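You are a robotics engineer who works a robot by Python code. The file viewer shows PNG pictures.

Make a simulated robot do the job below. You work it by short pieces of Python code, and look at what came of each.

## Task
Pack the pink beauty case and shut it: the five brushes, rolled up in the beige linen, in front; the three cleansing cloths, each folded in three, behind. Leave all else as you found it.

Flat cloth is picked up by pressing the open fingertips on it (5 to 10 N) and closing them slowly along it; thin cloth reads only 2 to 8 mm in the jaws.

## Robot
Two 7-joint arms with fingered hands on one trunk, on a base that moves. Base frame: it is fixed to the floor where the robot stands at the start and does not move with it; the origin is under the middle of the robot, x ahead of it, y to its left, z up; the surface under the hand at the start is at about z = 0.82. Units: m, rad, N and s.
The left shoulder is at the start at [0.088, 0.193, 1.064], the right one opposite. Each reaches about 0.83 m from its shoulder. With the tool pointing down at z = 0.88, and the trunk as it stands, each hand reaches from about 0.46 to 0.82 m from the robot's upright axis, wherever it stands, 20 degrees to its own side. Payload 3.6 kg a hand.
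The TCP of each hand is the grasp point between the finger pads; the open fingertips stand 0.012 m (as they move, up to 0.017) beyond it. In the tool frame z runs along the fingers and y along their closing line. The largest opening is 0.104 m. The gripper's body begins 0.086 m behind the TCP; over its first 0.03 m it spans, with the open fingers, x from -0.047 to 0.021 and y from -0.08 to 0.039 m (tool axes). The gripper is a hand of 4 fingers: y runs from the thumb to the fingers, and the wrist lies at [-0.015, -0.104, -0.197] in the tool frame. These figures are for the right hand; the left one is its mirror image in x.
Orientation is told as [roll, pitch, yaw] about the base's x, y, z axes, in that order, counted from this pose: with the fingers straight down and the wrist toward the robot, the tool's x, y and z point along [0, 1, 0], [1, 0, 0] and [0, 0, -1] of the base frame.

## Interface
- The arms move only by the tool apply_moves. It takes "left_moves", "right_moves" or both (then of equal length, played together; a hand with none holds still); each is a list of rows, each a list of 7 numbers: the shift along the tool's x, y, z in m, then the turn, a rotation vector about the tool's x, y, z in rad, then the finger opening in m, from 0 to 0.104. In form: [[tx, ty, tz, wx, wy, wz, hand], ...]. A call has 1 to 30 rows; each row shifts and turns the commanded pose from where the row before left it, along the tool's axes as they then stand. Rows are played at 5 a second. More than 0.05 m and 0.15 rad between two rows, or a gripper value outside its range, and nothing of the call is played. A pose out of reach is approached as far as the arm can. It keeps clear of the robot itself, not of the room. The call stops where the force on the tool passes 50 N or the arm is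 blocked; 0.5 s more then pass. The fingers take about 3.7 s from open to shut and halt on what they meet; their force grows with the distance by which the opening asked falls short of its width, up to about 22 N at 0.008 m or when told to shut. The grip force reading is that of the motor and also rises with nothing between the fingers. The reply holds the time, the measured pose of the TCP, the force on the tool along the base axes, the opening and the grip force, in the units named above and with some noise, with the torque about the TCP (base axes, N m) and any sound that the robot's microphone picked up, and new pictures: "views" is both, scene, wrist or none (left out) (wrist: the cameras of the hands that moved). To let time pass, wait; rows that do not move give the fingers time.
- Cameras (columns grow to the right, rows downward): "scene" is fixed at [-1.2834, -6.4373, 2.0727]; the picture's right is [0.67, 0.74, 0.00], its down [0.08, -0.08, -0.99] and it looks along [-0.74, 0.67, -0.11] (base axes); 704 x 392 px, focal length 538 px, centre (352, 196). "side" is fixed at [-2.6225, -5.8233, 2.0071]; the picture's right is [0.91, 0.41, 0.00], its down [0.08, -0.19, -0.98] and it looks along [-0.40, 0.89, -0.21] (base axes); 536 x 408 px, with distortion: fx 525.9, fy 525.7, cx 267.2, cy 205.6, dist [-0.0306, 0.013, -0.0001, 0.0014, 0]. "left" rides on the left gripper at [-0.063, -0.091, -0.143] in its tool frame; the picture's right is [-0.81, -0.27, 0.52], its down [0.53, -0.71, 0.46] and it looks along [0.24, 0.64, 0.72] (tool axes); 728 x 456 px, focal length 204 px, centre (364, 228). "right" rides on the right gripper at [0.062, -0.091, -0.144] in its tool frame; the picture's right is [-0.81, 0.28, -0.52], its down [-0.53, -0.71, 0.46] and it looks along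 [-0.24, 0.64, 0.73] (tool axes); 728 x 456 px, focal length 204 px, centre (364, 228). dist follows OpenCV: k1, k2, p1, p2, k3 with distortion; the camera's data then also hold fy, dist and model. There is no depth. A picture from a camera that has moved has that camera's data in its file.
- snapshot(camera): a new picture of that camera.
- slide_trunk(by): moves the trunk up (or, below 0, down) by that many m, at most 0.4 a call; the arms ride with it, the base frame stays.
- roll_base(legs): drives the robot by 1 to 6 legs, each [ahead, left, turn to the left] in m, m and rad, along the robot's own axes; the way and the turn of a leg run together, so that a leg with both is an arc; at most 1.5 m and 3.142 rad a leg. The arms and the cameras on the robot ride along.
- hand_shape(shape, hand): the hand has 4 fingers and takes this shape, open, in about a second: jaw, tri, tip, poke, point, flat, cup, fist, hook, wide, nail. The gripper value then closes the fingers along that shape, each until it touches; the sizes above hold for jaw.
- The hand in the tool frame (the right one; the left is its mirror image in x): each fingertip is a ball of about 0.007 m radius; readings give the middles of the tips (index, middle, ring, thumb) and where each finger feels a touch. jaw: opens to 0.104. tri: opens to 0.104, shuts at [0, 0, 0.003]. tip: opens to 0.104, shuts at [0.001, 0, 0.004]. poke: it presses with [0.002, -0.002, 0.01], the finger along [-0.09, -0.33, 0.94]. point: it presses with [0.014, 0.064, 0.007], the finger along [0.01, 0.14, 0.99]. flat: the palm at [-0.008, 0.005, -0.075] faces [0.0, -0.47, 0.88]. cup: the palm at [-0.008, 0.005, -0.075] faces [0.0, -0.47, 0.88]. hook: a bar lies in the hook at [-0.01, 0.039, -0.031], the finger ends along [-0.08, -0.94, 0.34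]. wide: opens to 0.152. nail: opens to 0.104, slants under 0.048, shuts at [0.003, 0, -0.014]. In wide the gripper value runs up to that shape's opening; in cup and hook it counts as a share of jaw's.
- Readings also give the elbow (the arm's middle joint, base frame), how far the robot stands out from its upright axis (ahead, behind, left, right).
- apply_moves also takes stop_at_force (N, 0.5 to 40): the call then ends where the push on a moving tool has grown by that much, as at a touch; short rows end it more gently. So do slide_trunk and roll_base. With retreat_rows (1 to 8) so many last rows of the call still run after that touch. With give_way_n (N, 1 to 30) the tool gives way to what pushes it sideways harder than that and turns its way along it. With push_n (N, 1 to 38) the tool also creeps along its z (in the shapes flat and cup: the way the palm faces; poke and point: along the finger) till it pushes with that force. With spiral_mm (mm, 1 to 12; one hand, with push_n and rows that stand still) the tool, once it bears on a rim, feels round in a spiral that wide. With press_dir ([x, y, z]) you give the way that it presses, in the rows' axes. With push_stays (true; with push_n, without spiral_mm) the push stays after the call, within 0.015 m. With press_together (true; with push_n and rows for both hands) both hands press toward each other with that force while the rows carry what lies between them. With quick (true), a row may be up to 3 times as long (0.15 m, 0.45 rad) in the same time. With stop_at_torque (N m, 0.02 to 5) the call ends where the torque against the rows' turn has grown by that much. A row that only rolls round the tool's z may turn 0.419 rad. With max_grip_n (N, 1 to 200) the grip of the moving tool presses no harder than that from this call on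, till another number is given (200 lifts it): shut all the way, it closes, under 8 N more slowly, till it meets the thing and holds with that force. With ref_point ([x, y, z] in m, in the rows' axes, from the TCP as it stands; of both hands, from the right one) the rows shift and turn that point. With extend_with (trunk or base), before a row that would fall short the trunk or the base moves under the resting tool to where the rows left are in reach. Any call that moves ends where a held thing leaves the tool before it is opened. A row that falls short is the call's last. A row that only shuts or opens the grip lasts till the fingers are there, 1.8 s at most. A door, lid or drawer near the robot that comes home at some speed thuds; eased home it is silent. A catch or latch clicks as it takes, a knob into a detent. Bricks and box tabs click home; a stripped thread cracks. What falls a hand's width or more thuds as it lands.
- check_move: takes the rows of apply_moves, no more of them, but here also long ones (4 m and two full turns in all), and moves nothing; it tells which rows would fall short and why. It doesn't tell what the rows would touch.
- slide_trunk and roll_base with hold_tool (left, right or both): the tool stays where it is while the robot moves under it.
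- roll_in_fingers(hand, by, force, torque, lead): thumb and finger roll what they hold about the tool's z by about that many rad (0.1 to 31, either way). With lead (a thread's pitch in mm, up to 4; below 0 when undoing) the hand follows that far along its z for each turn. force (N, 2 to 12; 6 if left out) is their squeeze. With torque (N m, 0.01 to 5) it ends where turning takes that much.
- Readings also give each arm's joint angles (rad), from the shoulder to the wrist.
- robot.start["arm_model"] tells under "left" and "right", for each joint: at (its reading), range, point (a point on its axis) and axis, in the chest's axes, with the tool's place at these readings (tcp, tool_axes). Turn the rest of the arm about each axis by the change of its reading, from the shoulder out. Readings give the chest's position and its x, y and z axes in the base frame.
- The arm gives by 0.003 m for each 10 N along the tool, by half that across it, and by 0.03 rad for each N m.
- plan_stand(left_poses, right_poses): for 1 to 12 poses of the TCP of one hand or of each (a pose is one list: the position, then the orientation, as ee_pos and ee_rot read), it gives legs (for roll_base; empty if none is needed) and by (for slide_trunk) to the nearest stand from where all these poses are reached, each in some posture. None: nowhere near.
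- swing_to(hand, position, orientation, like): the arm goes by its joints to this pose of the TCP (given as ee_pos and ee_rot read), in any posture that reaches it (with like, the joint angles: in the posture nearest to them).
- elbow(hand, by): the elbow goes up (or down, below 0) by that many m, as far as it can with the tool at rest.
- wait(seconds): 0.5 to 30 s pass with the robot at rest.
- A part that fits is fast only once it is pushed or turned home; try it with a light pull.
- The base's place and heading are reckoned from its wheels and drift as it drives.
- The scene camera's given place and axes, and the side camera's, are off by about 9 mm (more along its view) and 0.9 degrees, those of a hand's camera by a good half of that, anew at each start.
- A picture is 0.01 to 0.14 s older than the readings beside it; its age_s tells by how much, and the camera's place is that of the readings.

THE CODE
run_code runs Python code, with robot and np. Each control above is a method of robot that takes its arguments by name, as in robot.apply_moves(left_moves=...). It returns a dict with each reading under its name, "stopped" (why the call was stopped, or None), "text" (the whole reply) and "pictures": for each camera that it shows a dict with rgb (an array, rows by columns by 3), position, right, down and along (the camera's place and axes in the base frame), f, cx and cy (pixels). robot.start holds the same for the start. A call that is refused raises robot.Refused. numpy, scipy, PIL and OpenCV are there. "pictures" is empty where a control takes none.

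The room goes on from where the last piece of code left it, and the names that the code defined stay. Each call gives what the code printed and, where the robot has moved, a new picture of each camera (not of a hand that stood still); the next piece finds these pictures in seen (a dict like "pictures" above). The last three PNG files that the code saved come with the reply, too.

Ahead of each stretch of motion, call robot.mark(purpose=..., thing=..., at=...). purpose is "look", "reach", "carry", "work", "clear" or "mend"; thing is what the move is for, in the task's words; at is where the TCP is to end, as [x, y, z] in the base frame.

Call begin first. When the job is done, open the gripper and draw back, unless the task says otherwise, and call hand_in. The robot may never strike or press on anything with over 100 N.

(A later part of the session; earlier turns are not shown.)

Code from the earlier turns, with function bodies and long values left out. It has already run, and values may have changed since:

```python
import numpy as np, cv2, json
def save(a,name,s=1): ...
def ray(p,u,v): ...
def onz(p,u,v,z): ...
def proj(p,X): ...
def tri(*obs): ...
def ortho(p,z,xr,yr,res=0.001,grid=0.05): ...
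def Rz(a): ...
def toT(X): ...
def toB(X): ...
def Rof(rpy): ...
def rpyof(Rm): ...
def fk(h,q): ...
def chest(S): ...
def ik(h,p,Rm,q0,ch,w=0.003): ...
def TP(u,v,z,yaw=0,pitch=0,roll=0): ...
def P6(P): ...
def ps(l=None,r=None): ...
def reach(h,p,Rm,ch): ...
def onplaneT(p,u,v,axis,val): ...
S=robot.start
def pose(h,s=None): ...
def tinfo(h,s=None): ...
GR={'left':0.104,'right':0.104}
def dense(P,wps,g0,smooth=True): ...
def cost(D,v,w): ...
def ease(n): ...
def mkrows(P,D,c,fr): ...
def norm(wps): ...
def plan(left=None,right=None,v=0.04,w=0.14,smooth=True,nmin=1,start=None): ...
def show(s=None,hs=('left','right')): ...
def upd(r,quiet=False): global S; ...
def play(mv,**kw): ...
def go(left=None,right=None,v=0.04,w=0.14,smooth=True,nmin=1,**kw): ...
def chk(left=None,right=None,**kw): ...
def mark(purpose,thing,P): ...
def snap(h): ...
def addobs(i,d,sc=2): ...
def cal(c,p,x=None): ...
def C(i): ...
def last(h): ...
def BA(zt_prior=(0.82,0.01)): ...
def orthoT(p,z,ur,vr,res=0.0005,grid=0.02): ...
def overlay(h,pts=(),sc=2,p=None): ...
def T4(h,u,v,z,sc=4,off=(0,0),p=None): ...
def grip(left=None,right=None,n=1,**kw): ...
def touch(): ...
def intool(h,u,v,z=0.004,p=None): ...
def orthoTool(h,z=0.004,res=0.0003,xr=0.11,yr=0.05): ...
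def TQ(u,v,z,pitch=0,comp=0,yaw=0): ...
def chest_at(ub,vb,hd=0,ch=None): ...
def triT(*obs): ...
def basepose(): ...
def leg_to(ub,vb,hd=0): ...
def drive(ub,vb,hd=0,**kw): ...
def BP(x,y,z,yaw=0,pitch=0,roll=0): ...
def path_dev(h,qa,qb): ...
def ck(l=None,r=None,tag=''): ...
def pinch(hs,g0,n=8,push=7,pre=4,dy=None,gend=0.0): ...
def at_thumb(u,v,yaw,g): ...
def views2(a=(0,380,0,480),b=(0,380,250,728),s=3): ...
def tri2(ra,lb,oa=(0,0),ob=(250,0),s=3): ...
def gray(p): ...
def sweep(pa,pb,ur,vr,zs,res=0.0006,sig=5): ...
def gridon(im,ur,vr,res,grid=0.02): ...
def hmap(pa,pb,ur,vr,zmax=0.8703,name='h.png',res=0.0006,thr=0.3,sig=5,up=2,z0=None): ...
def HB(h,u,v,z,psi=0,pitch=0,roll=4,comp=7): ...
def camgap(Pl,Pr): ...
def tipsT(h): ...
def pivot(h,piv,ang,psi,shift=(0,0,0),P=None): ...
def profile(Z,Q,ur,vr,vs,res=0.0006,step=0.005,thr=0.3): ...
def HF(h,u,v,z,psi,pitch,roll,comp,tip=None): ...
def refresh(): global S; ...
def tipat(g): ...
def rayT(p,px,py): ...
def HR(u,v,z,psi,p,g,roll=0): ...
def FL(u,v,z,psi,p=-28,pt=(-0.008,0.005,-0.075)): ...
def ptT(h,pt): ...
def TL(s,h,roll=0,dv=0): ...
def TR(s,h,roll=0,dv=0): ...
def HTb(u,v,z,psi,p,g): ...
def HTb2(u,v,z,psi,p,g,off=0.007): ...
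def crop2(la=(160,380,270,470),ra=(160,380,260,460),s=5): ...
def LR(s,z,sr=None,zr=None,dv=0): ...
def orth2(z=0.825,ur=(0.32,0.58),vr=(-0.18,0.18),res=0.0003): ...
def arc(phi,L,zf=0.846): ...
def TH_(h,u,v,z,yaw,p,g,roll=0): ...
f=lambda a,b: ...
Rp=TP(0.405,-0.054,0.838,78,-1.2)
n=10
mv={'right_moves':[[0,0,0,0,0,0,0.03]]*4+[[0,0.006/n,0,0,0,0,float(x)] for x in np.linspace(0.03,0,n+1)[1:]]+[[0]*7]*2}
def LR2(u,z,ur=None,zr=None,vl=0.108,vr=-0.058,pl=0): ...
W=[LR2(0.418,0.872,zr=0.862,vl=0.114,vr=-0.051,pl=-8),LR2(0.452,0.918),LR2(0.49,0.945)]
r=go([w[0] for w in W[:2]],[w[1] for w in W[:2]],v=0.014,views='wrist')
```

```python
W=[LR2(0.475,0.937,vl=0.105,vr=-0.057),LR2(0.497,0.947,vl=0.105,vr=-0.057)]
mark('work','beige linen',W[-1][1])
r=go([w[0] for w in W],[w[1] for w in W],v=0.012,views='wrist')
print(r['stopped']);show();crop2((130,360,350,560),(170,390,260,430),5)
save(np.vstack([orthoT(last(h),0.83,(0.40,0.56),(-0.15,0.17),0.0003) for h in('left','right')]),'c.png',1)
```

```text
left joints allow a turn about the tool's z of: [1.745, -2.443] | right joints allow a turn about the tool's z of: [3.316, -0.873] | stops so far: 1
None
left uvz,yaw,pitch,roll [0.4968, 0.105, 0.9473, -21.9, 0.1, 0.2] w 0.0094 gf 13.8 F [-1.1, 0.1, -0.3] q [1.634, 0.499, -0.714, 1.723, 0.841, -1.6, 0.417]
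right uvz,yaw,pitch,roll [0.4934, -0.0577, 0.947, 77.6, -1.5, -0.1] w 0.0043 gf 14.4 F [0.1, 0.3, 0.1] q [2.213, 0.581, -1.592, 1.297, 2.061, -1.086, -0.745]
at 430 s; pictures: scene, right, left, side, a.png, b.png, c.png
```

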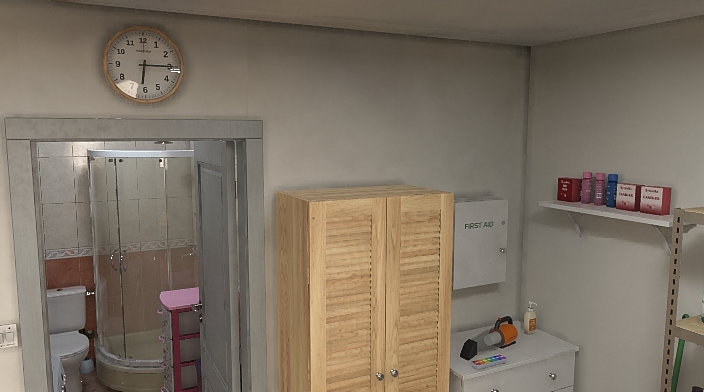

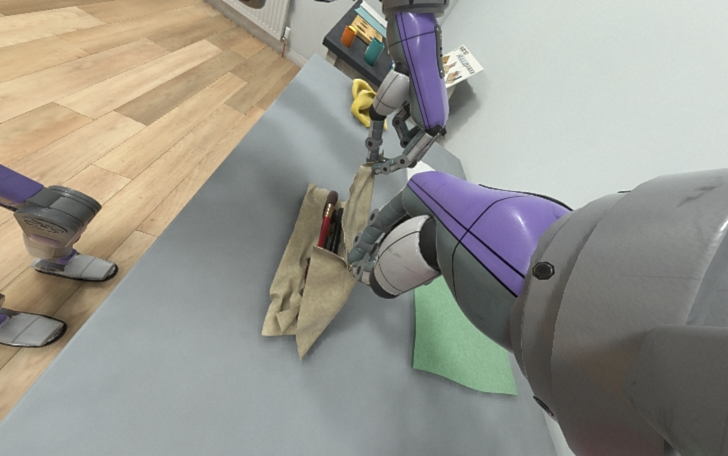

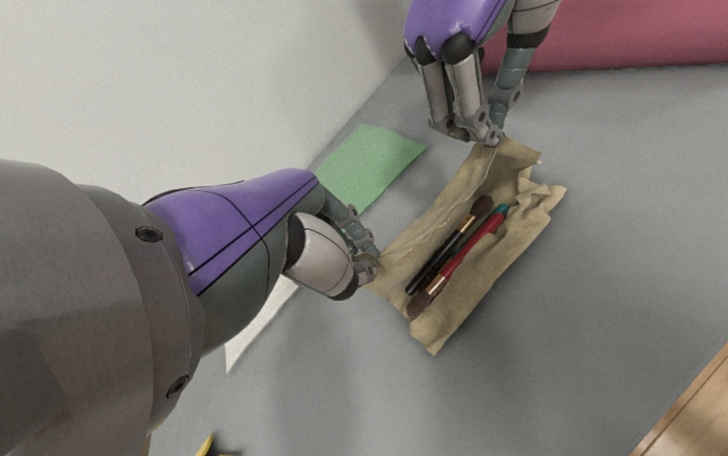

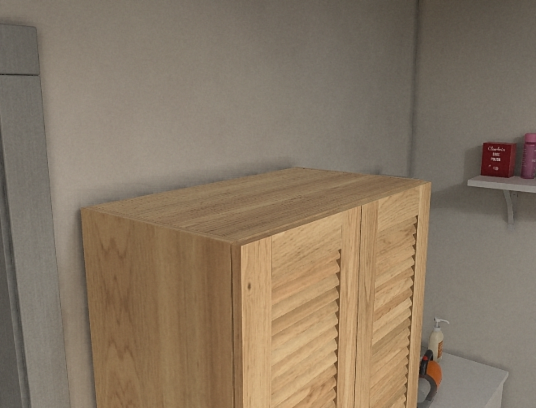

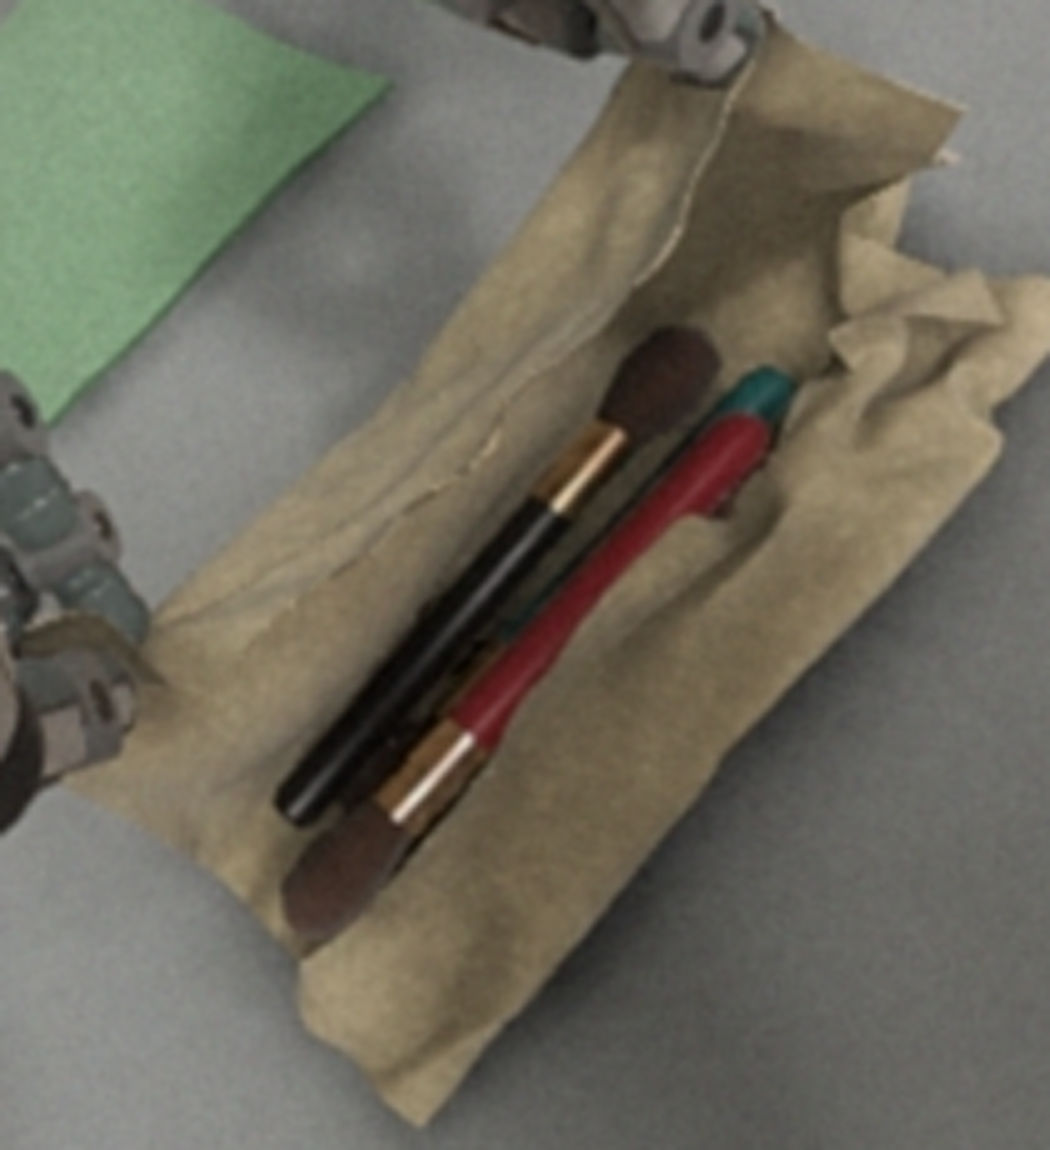

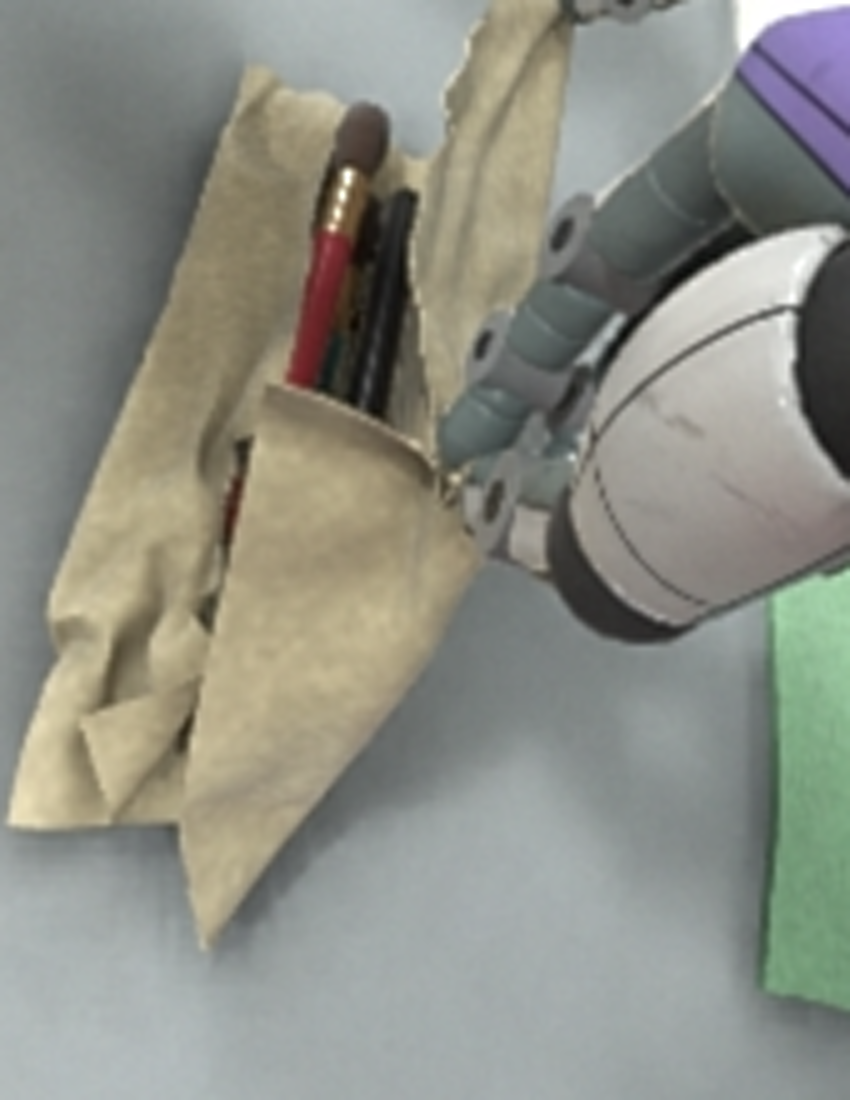

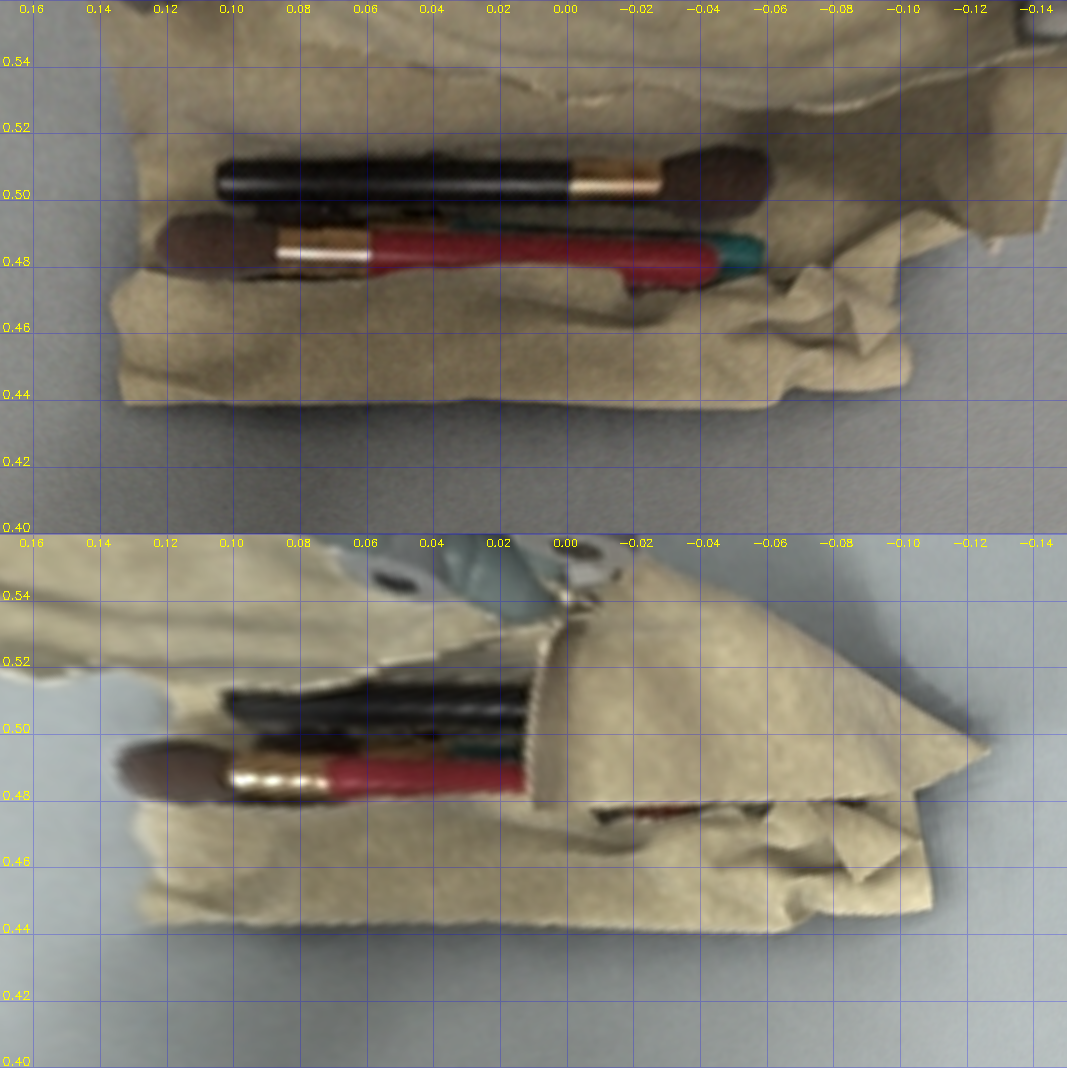

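```python
W=[LR2(0.492,0.968,vl=0.104,vr=-0.058)]
mark('work','beige linen',W[-1][1])
r=go([w[0] for w in W],[w[1] for w in W],v=0.005,views='wrist')
print(r['stopped']);show();crop2((130,360,350,560),(170,390,260,430),5)
save(np.vstack([orthoT(last(h),0.835,(0.40,0.56),(-0.15,0.17),0.0003) for h in('left','right')]),'c.png',1)
```

```text
left joints allow a turn about the tool's z of: [1.92, -2.443] | right joints allow a turn about the tool's z of: [3.316, -0.873] | stops so far: 1
None
left uvz,yaw,pitch,roll [0.4922, 0.1037, 0.9673, -21.9, 0.1, 0.2] w 0.0094 gf 14.0 F [-0.3, 0.4, -0.1] q [1.67, 0.492, -0.702, 1.733, 0.86, -1.646, 0.429]
right uvz,yaw,pitch,roll [0.4877, -0.0574, 0.9676, 78.1, -1.1, 0.4] w 0.0043 gf 13.6 F [0.5, 0.3, -0.2] q [2.243, 0.581, -1.571, 1.3, 2.072, -1.134, -0.723]
at 432 s; pictures: scene, right, left, side, a.png, b.png, c.png
```

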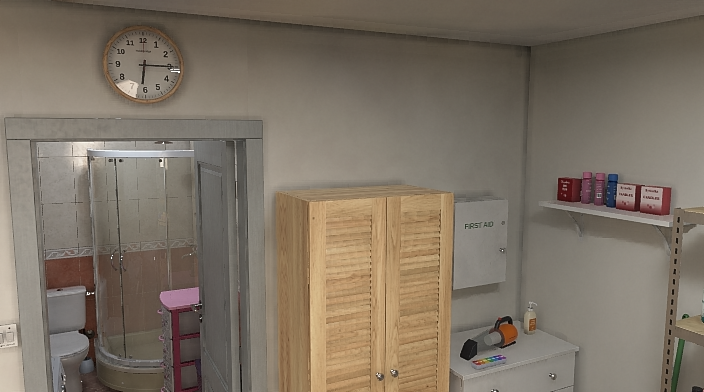

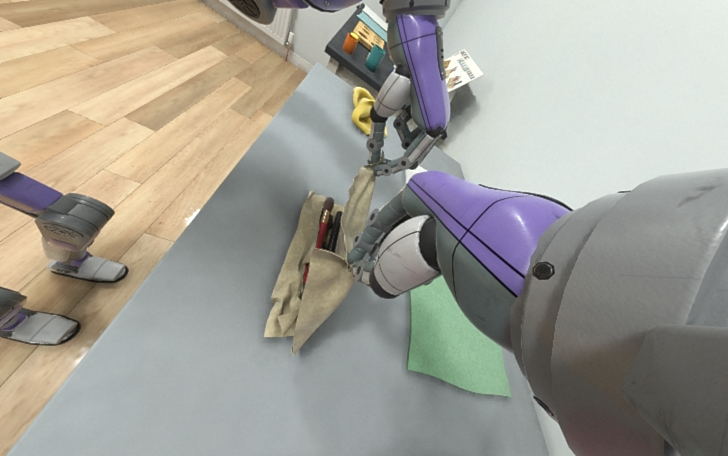

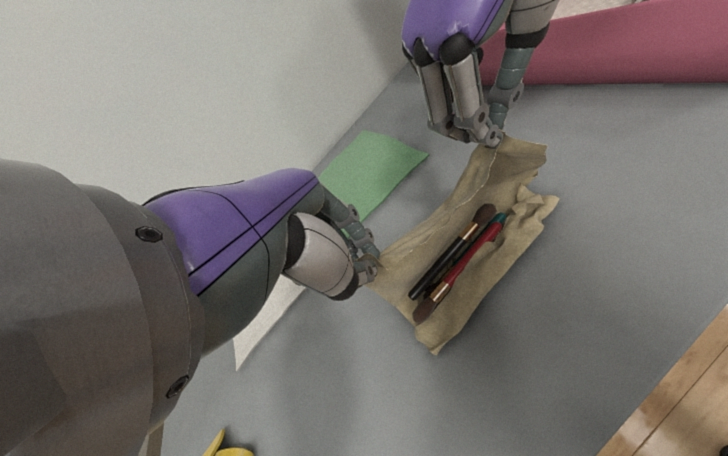

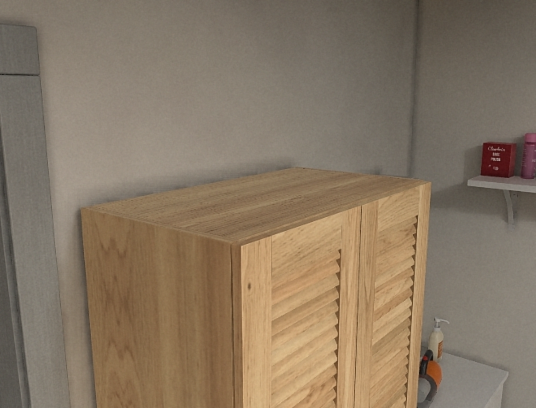

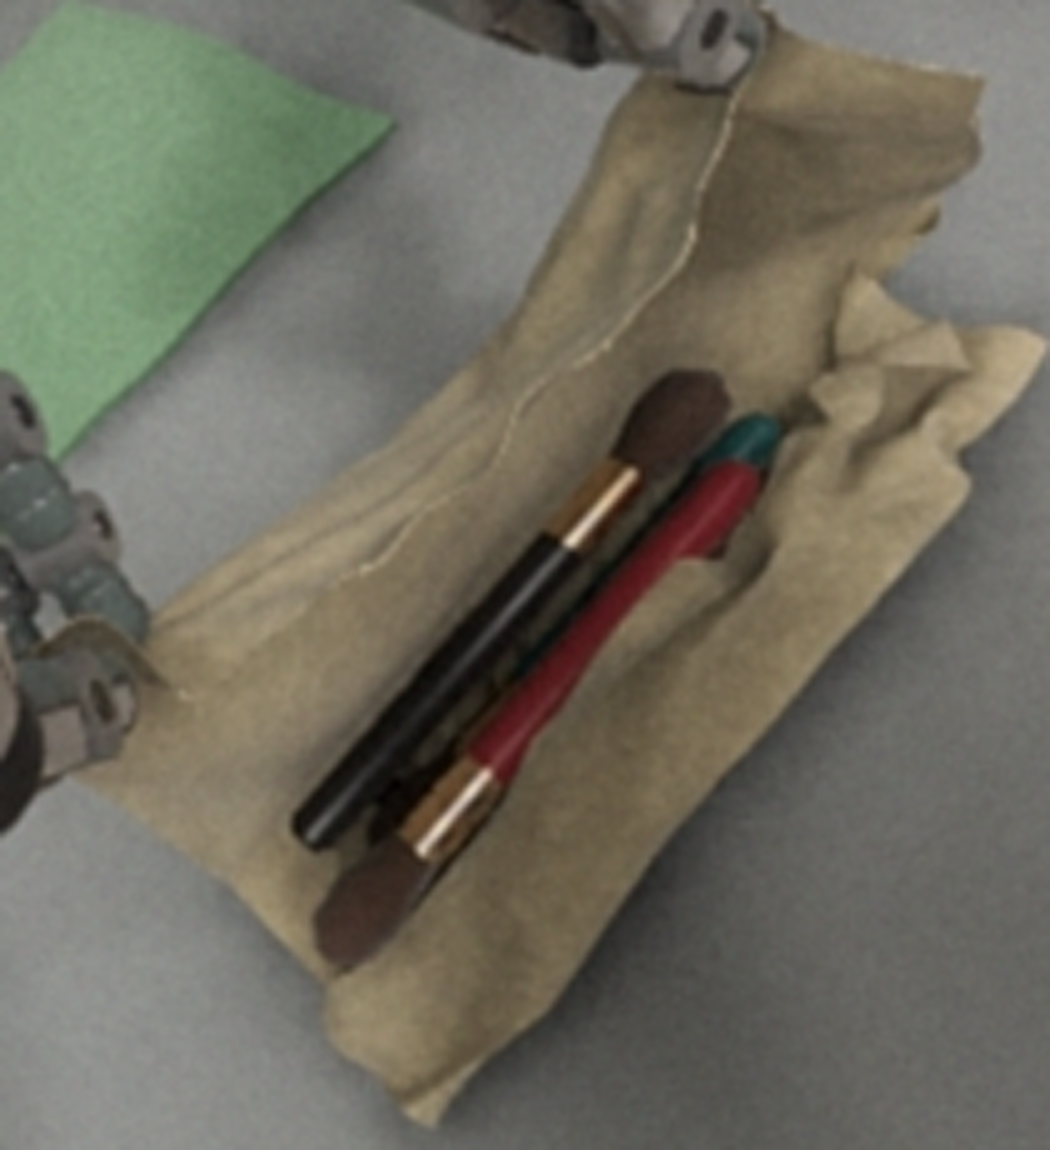

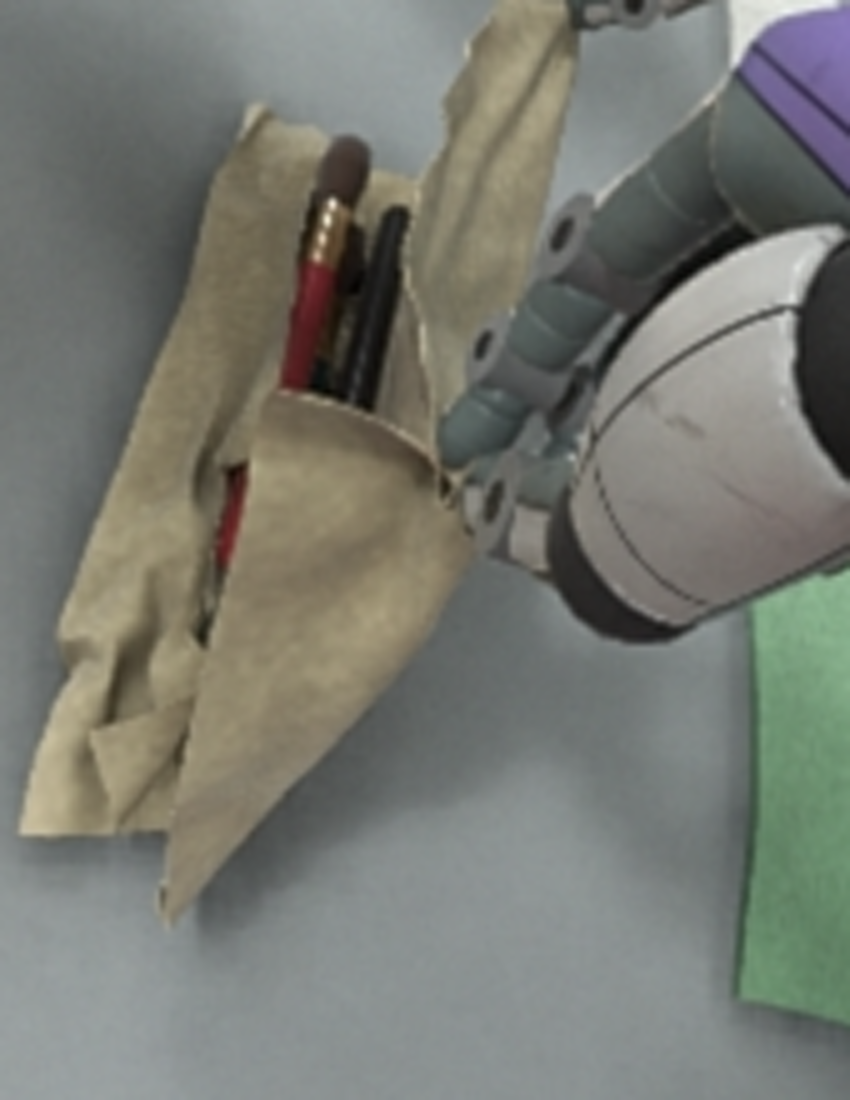

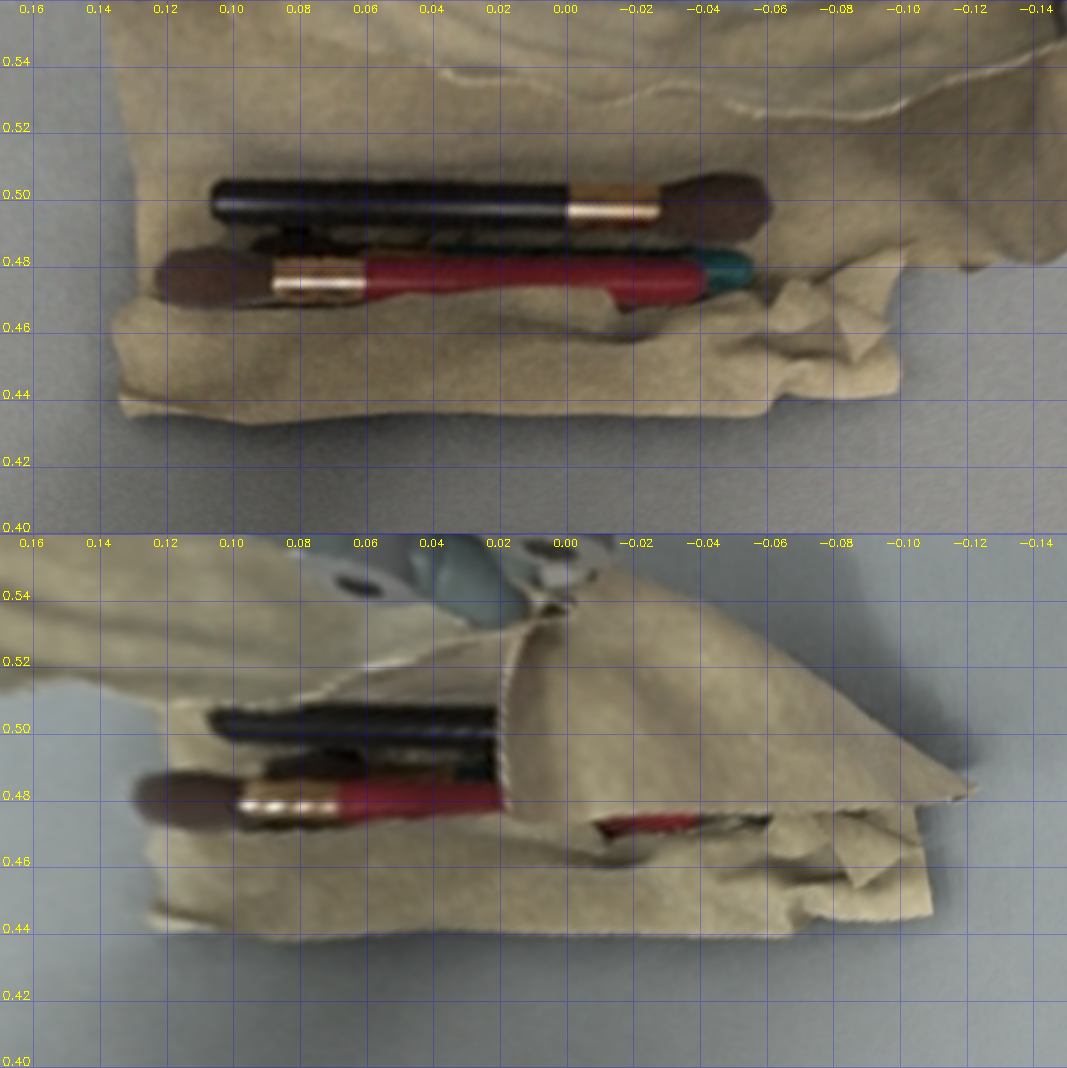

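```python
W=[LR2(0.482,0.983,vl=0.104,vr=-0.058)]
mark('work','beige linen',W[-1][1])
r=go([w[0] for w in W],[w[1] for w in W],v=0.004,views='wrist')
print(r['stopped']);show();crop2((130,360,350,560),(170,390,260,430),5)
save(np.vstack([orthoT(last(h),0.84,(0.40,0.56),(-0.15,0.17),0.0003) for h in('left','right')]),'c.png',1)
```

```text
left joints allow a turn about the tool's z of: [1.92, -2.618] | right joints allow a turn about the tool's z of: [3.491, -1.047] | stops so far: 1
None
left uvz,yaw,pitch,roll [0.4817, 0.1049, 0.9834, -22.4, -0.4, -0.4] w 0.0094 gf 14.3 F [-0.7, 0.0, -0.6] q [1.682, 0.503, -0.675, 1.775, 0.892, -1.682, 0.445]
right uvz,yaw,pitch,roll [0.4782, -0.0579, 0.9835, 78.1, -1.0, -0.1] w 0.0043 gf 14.4 F [0.3, 0.4, -0.2] q [2.272, 0.606, -1.562, 1.356, 2.061, -1.143, -0.679]
at 434 s; pictures: scene, right, left, side, a.png, b.png, c.png
```

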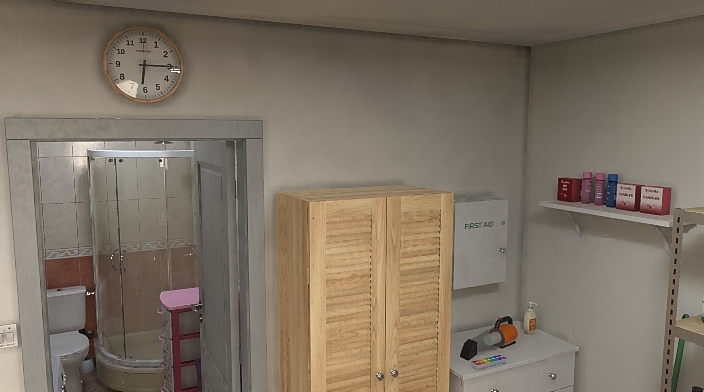

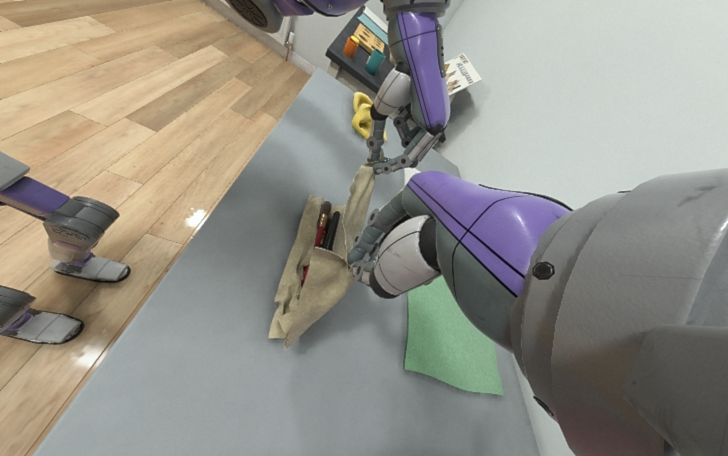

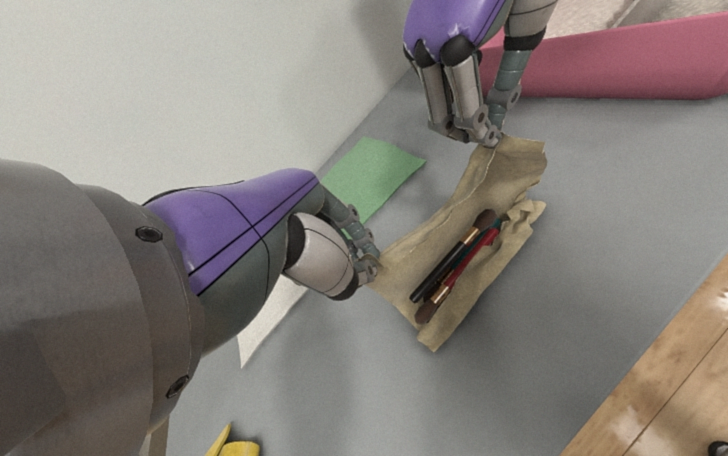

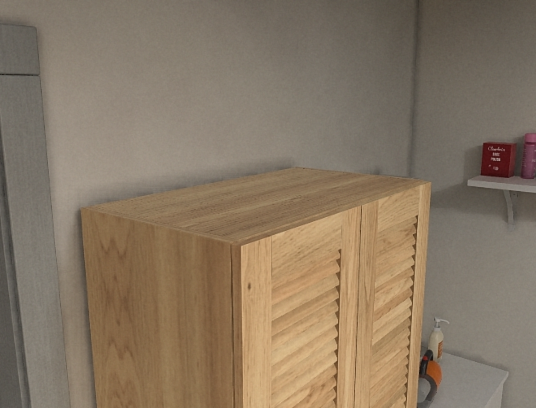

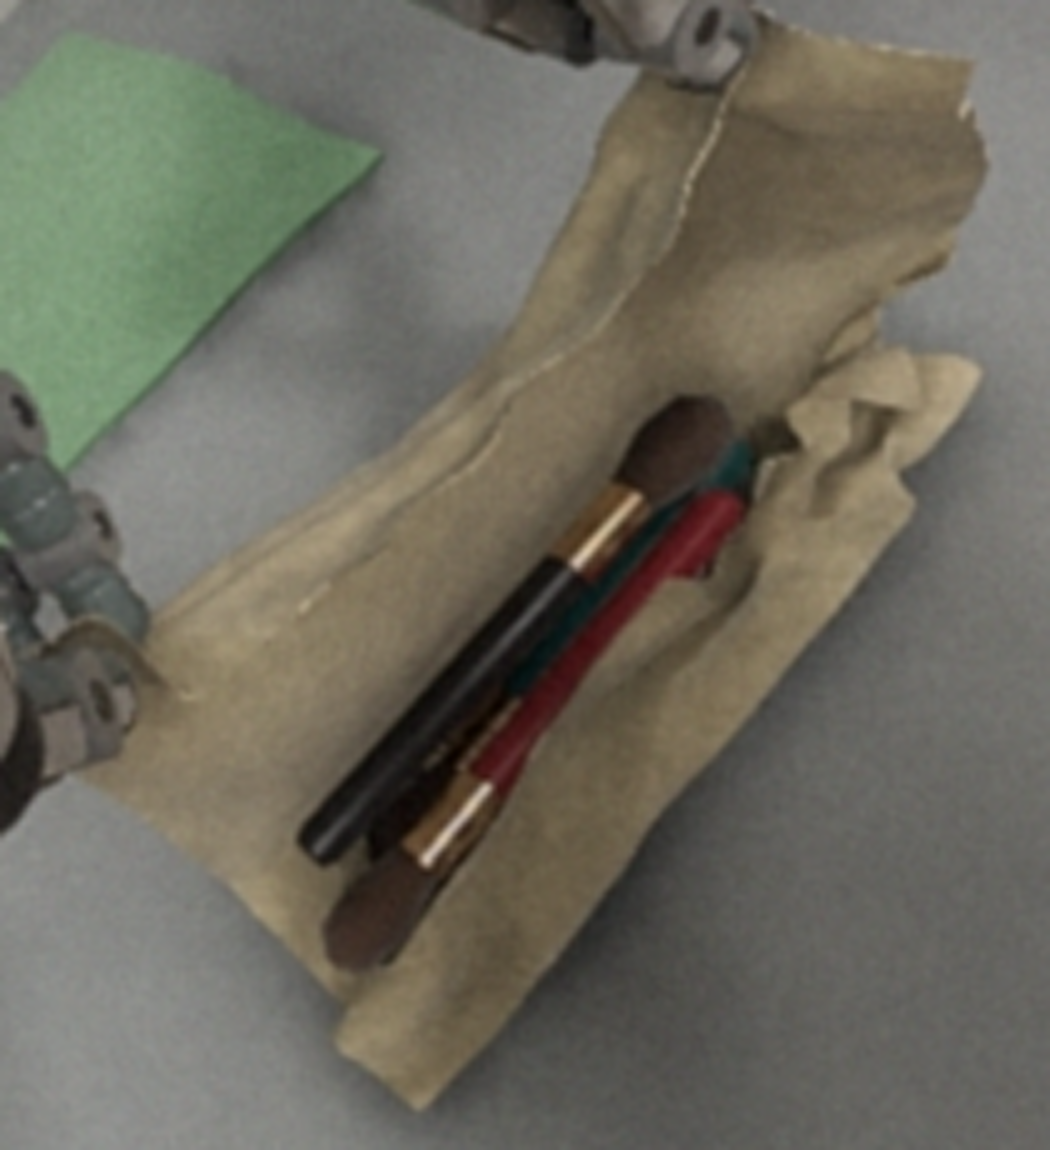

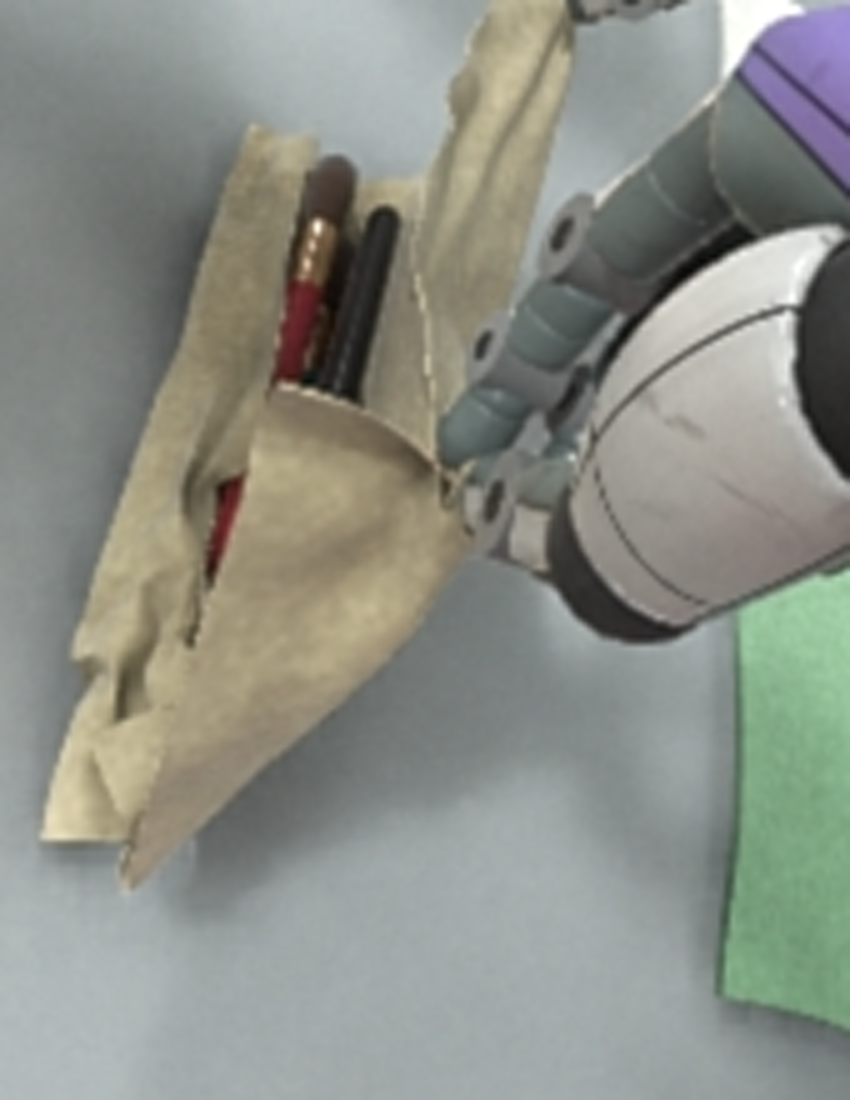

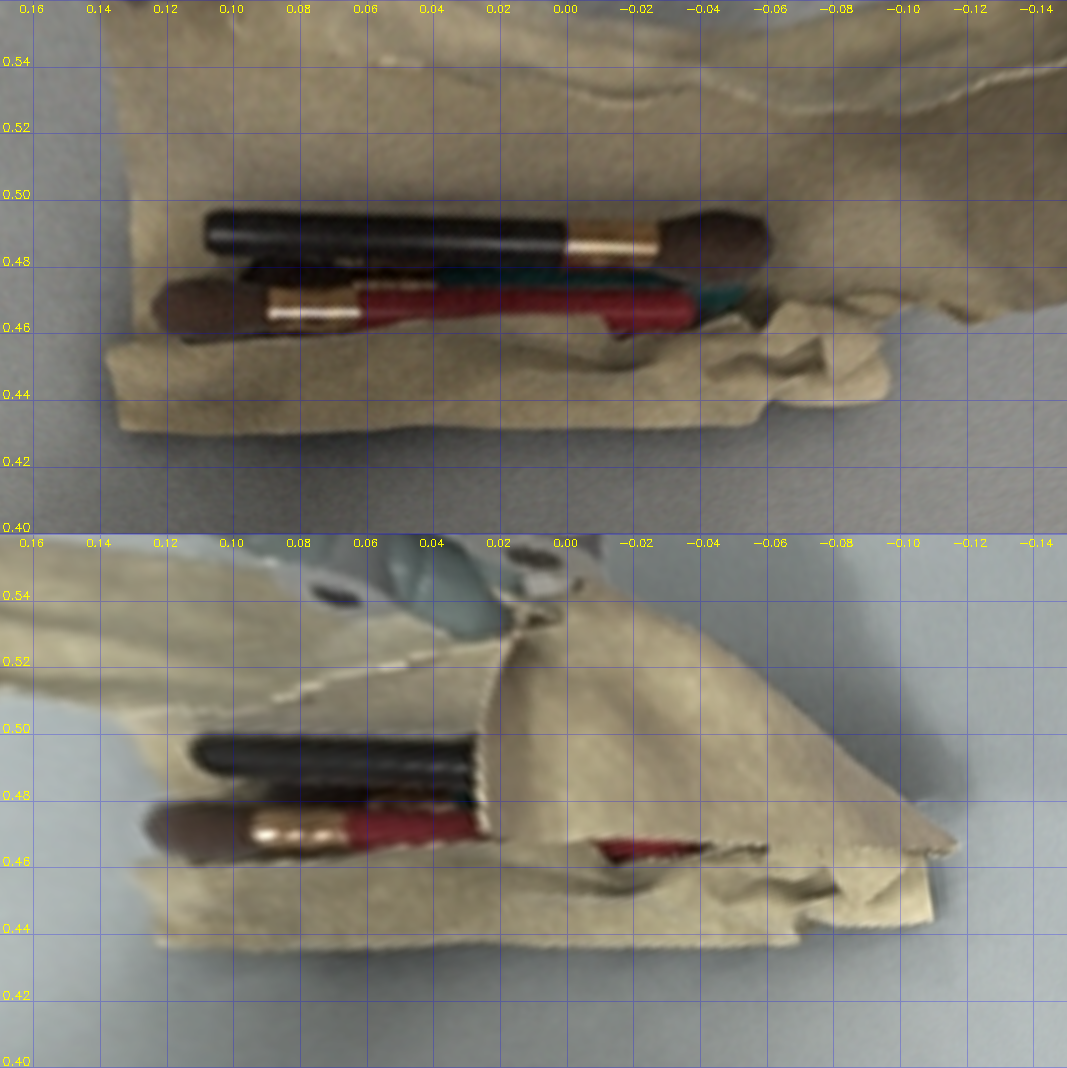

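```python
def arc2(phi,L):
    u=0.490-L*np.sin(np.radians(phi));z=0.852+L*np.cos(np.radians(phi))+0.005
    return TP(u,0.105,z,-22,0 if phi<60 else 5),TP(u-0.004,-0.058,z,78,-1.2)
W=[arc2(25,0.125),arc2(45,0.124),arc2(65,0.122),arc2(85,0.121),arc2(95,0.120)]
for w in W: print(toT(w[0][0]).round(3),toT(w[1][0]).round(3))
ck([w[0] for w in W],[w[1] for w in W],'arc')
mark('work','beige linen',W[-1][1])
r=go([w[0] for w in W],[w[1] for w in W],v=0.014,views='wrist')
print(r['stopped']);show();crop2((80,330,280,560),(130,430,280,510),4)
save(np.vstack([orthoT(last(h),0.835,(0.33,0.56),(-0.15,0.17),0.0004) for h in('left','right')]),'c.png',1)
```

```text
[0.437 0.105 0.97 ] [ 0.433 -0.058  0.97 ]
[0.402 0.105 0.945] [ 0.398 -0.058  0.945]
[0.379 0.105 0.909] [ 0.375 -0.058  0.909]
[0.369 0.105 0.868] [ 0.365 -0.058  0.868]
[0.37  0.105 0.847] [ 0.366 -0.058  0.847]
arc | every row is in reach
   left joints allow a turn about the tool's z of: [3.665, -2.094] | right joints allow a turn about the tool's z of: [2.967, -2.793] | stops so far: 1
None
left uvz,yaw,pitch,roll [0.3709, 0.1046, 0.8468, -21.8, 5.0, 0.1] w 0.0094 gf 13.9 F [-0.7, 0.0, -0.2] q [1.295, 0.667, -0.768, 2.18, 0.744, -1.627, 0.656]
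right uvz,yaw,pitch,roll [0.3665, -0.0574, 0.8459, 78.2, -1.6, -0.1] w 0.0043 gf 14.1 F [0.4, 0.0, 0.3] q [2.112, 0.852, -1.759, 1.918, 1.754, -0.749, -0.431]
at 437 s; pictures: scene, right, left, side, a.png, b.png, c.png
```

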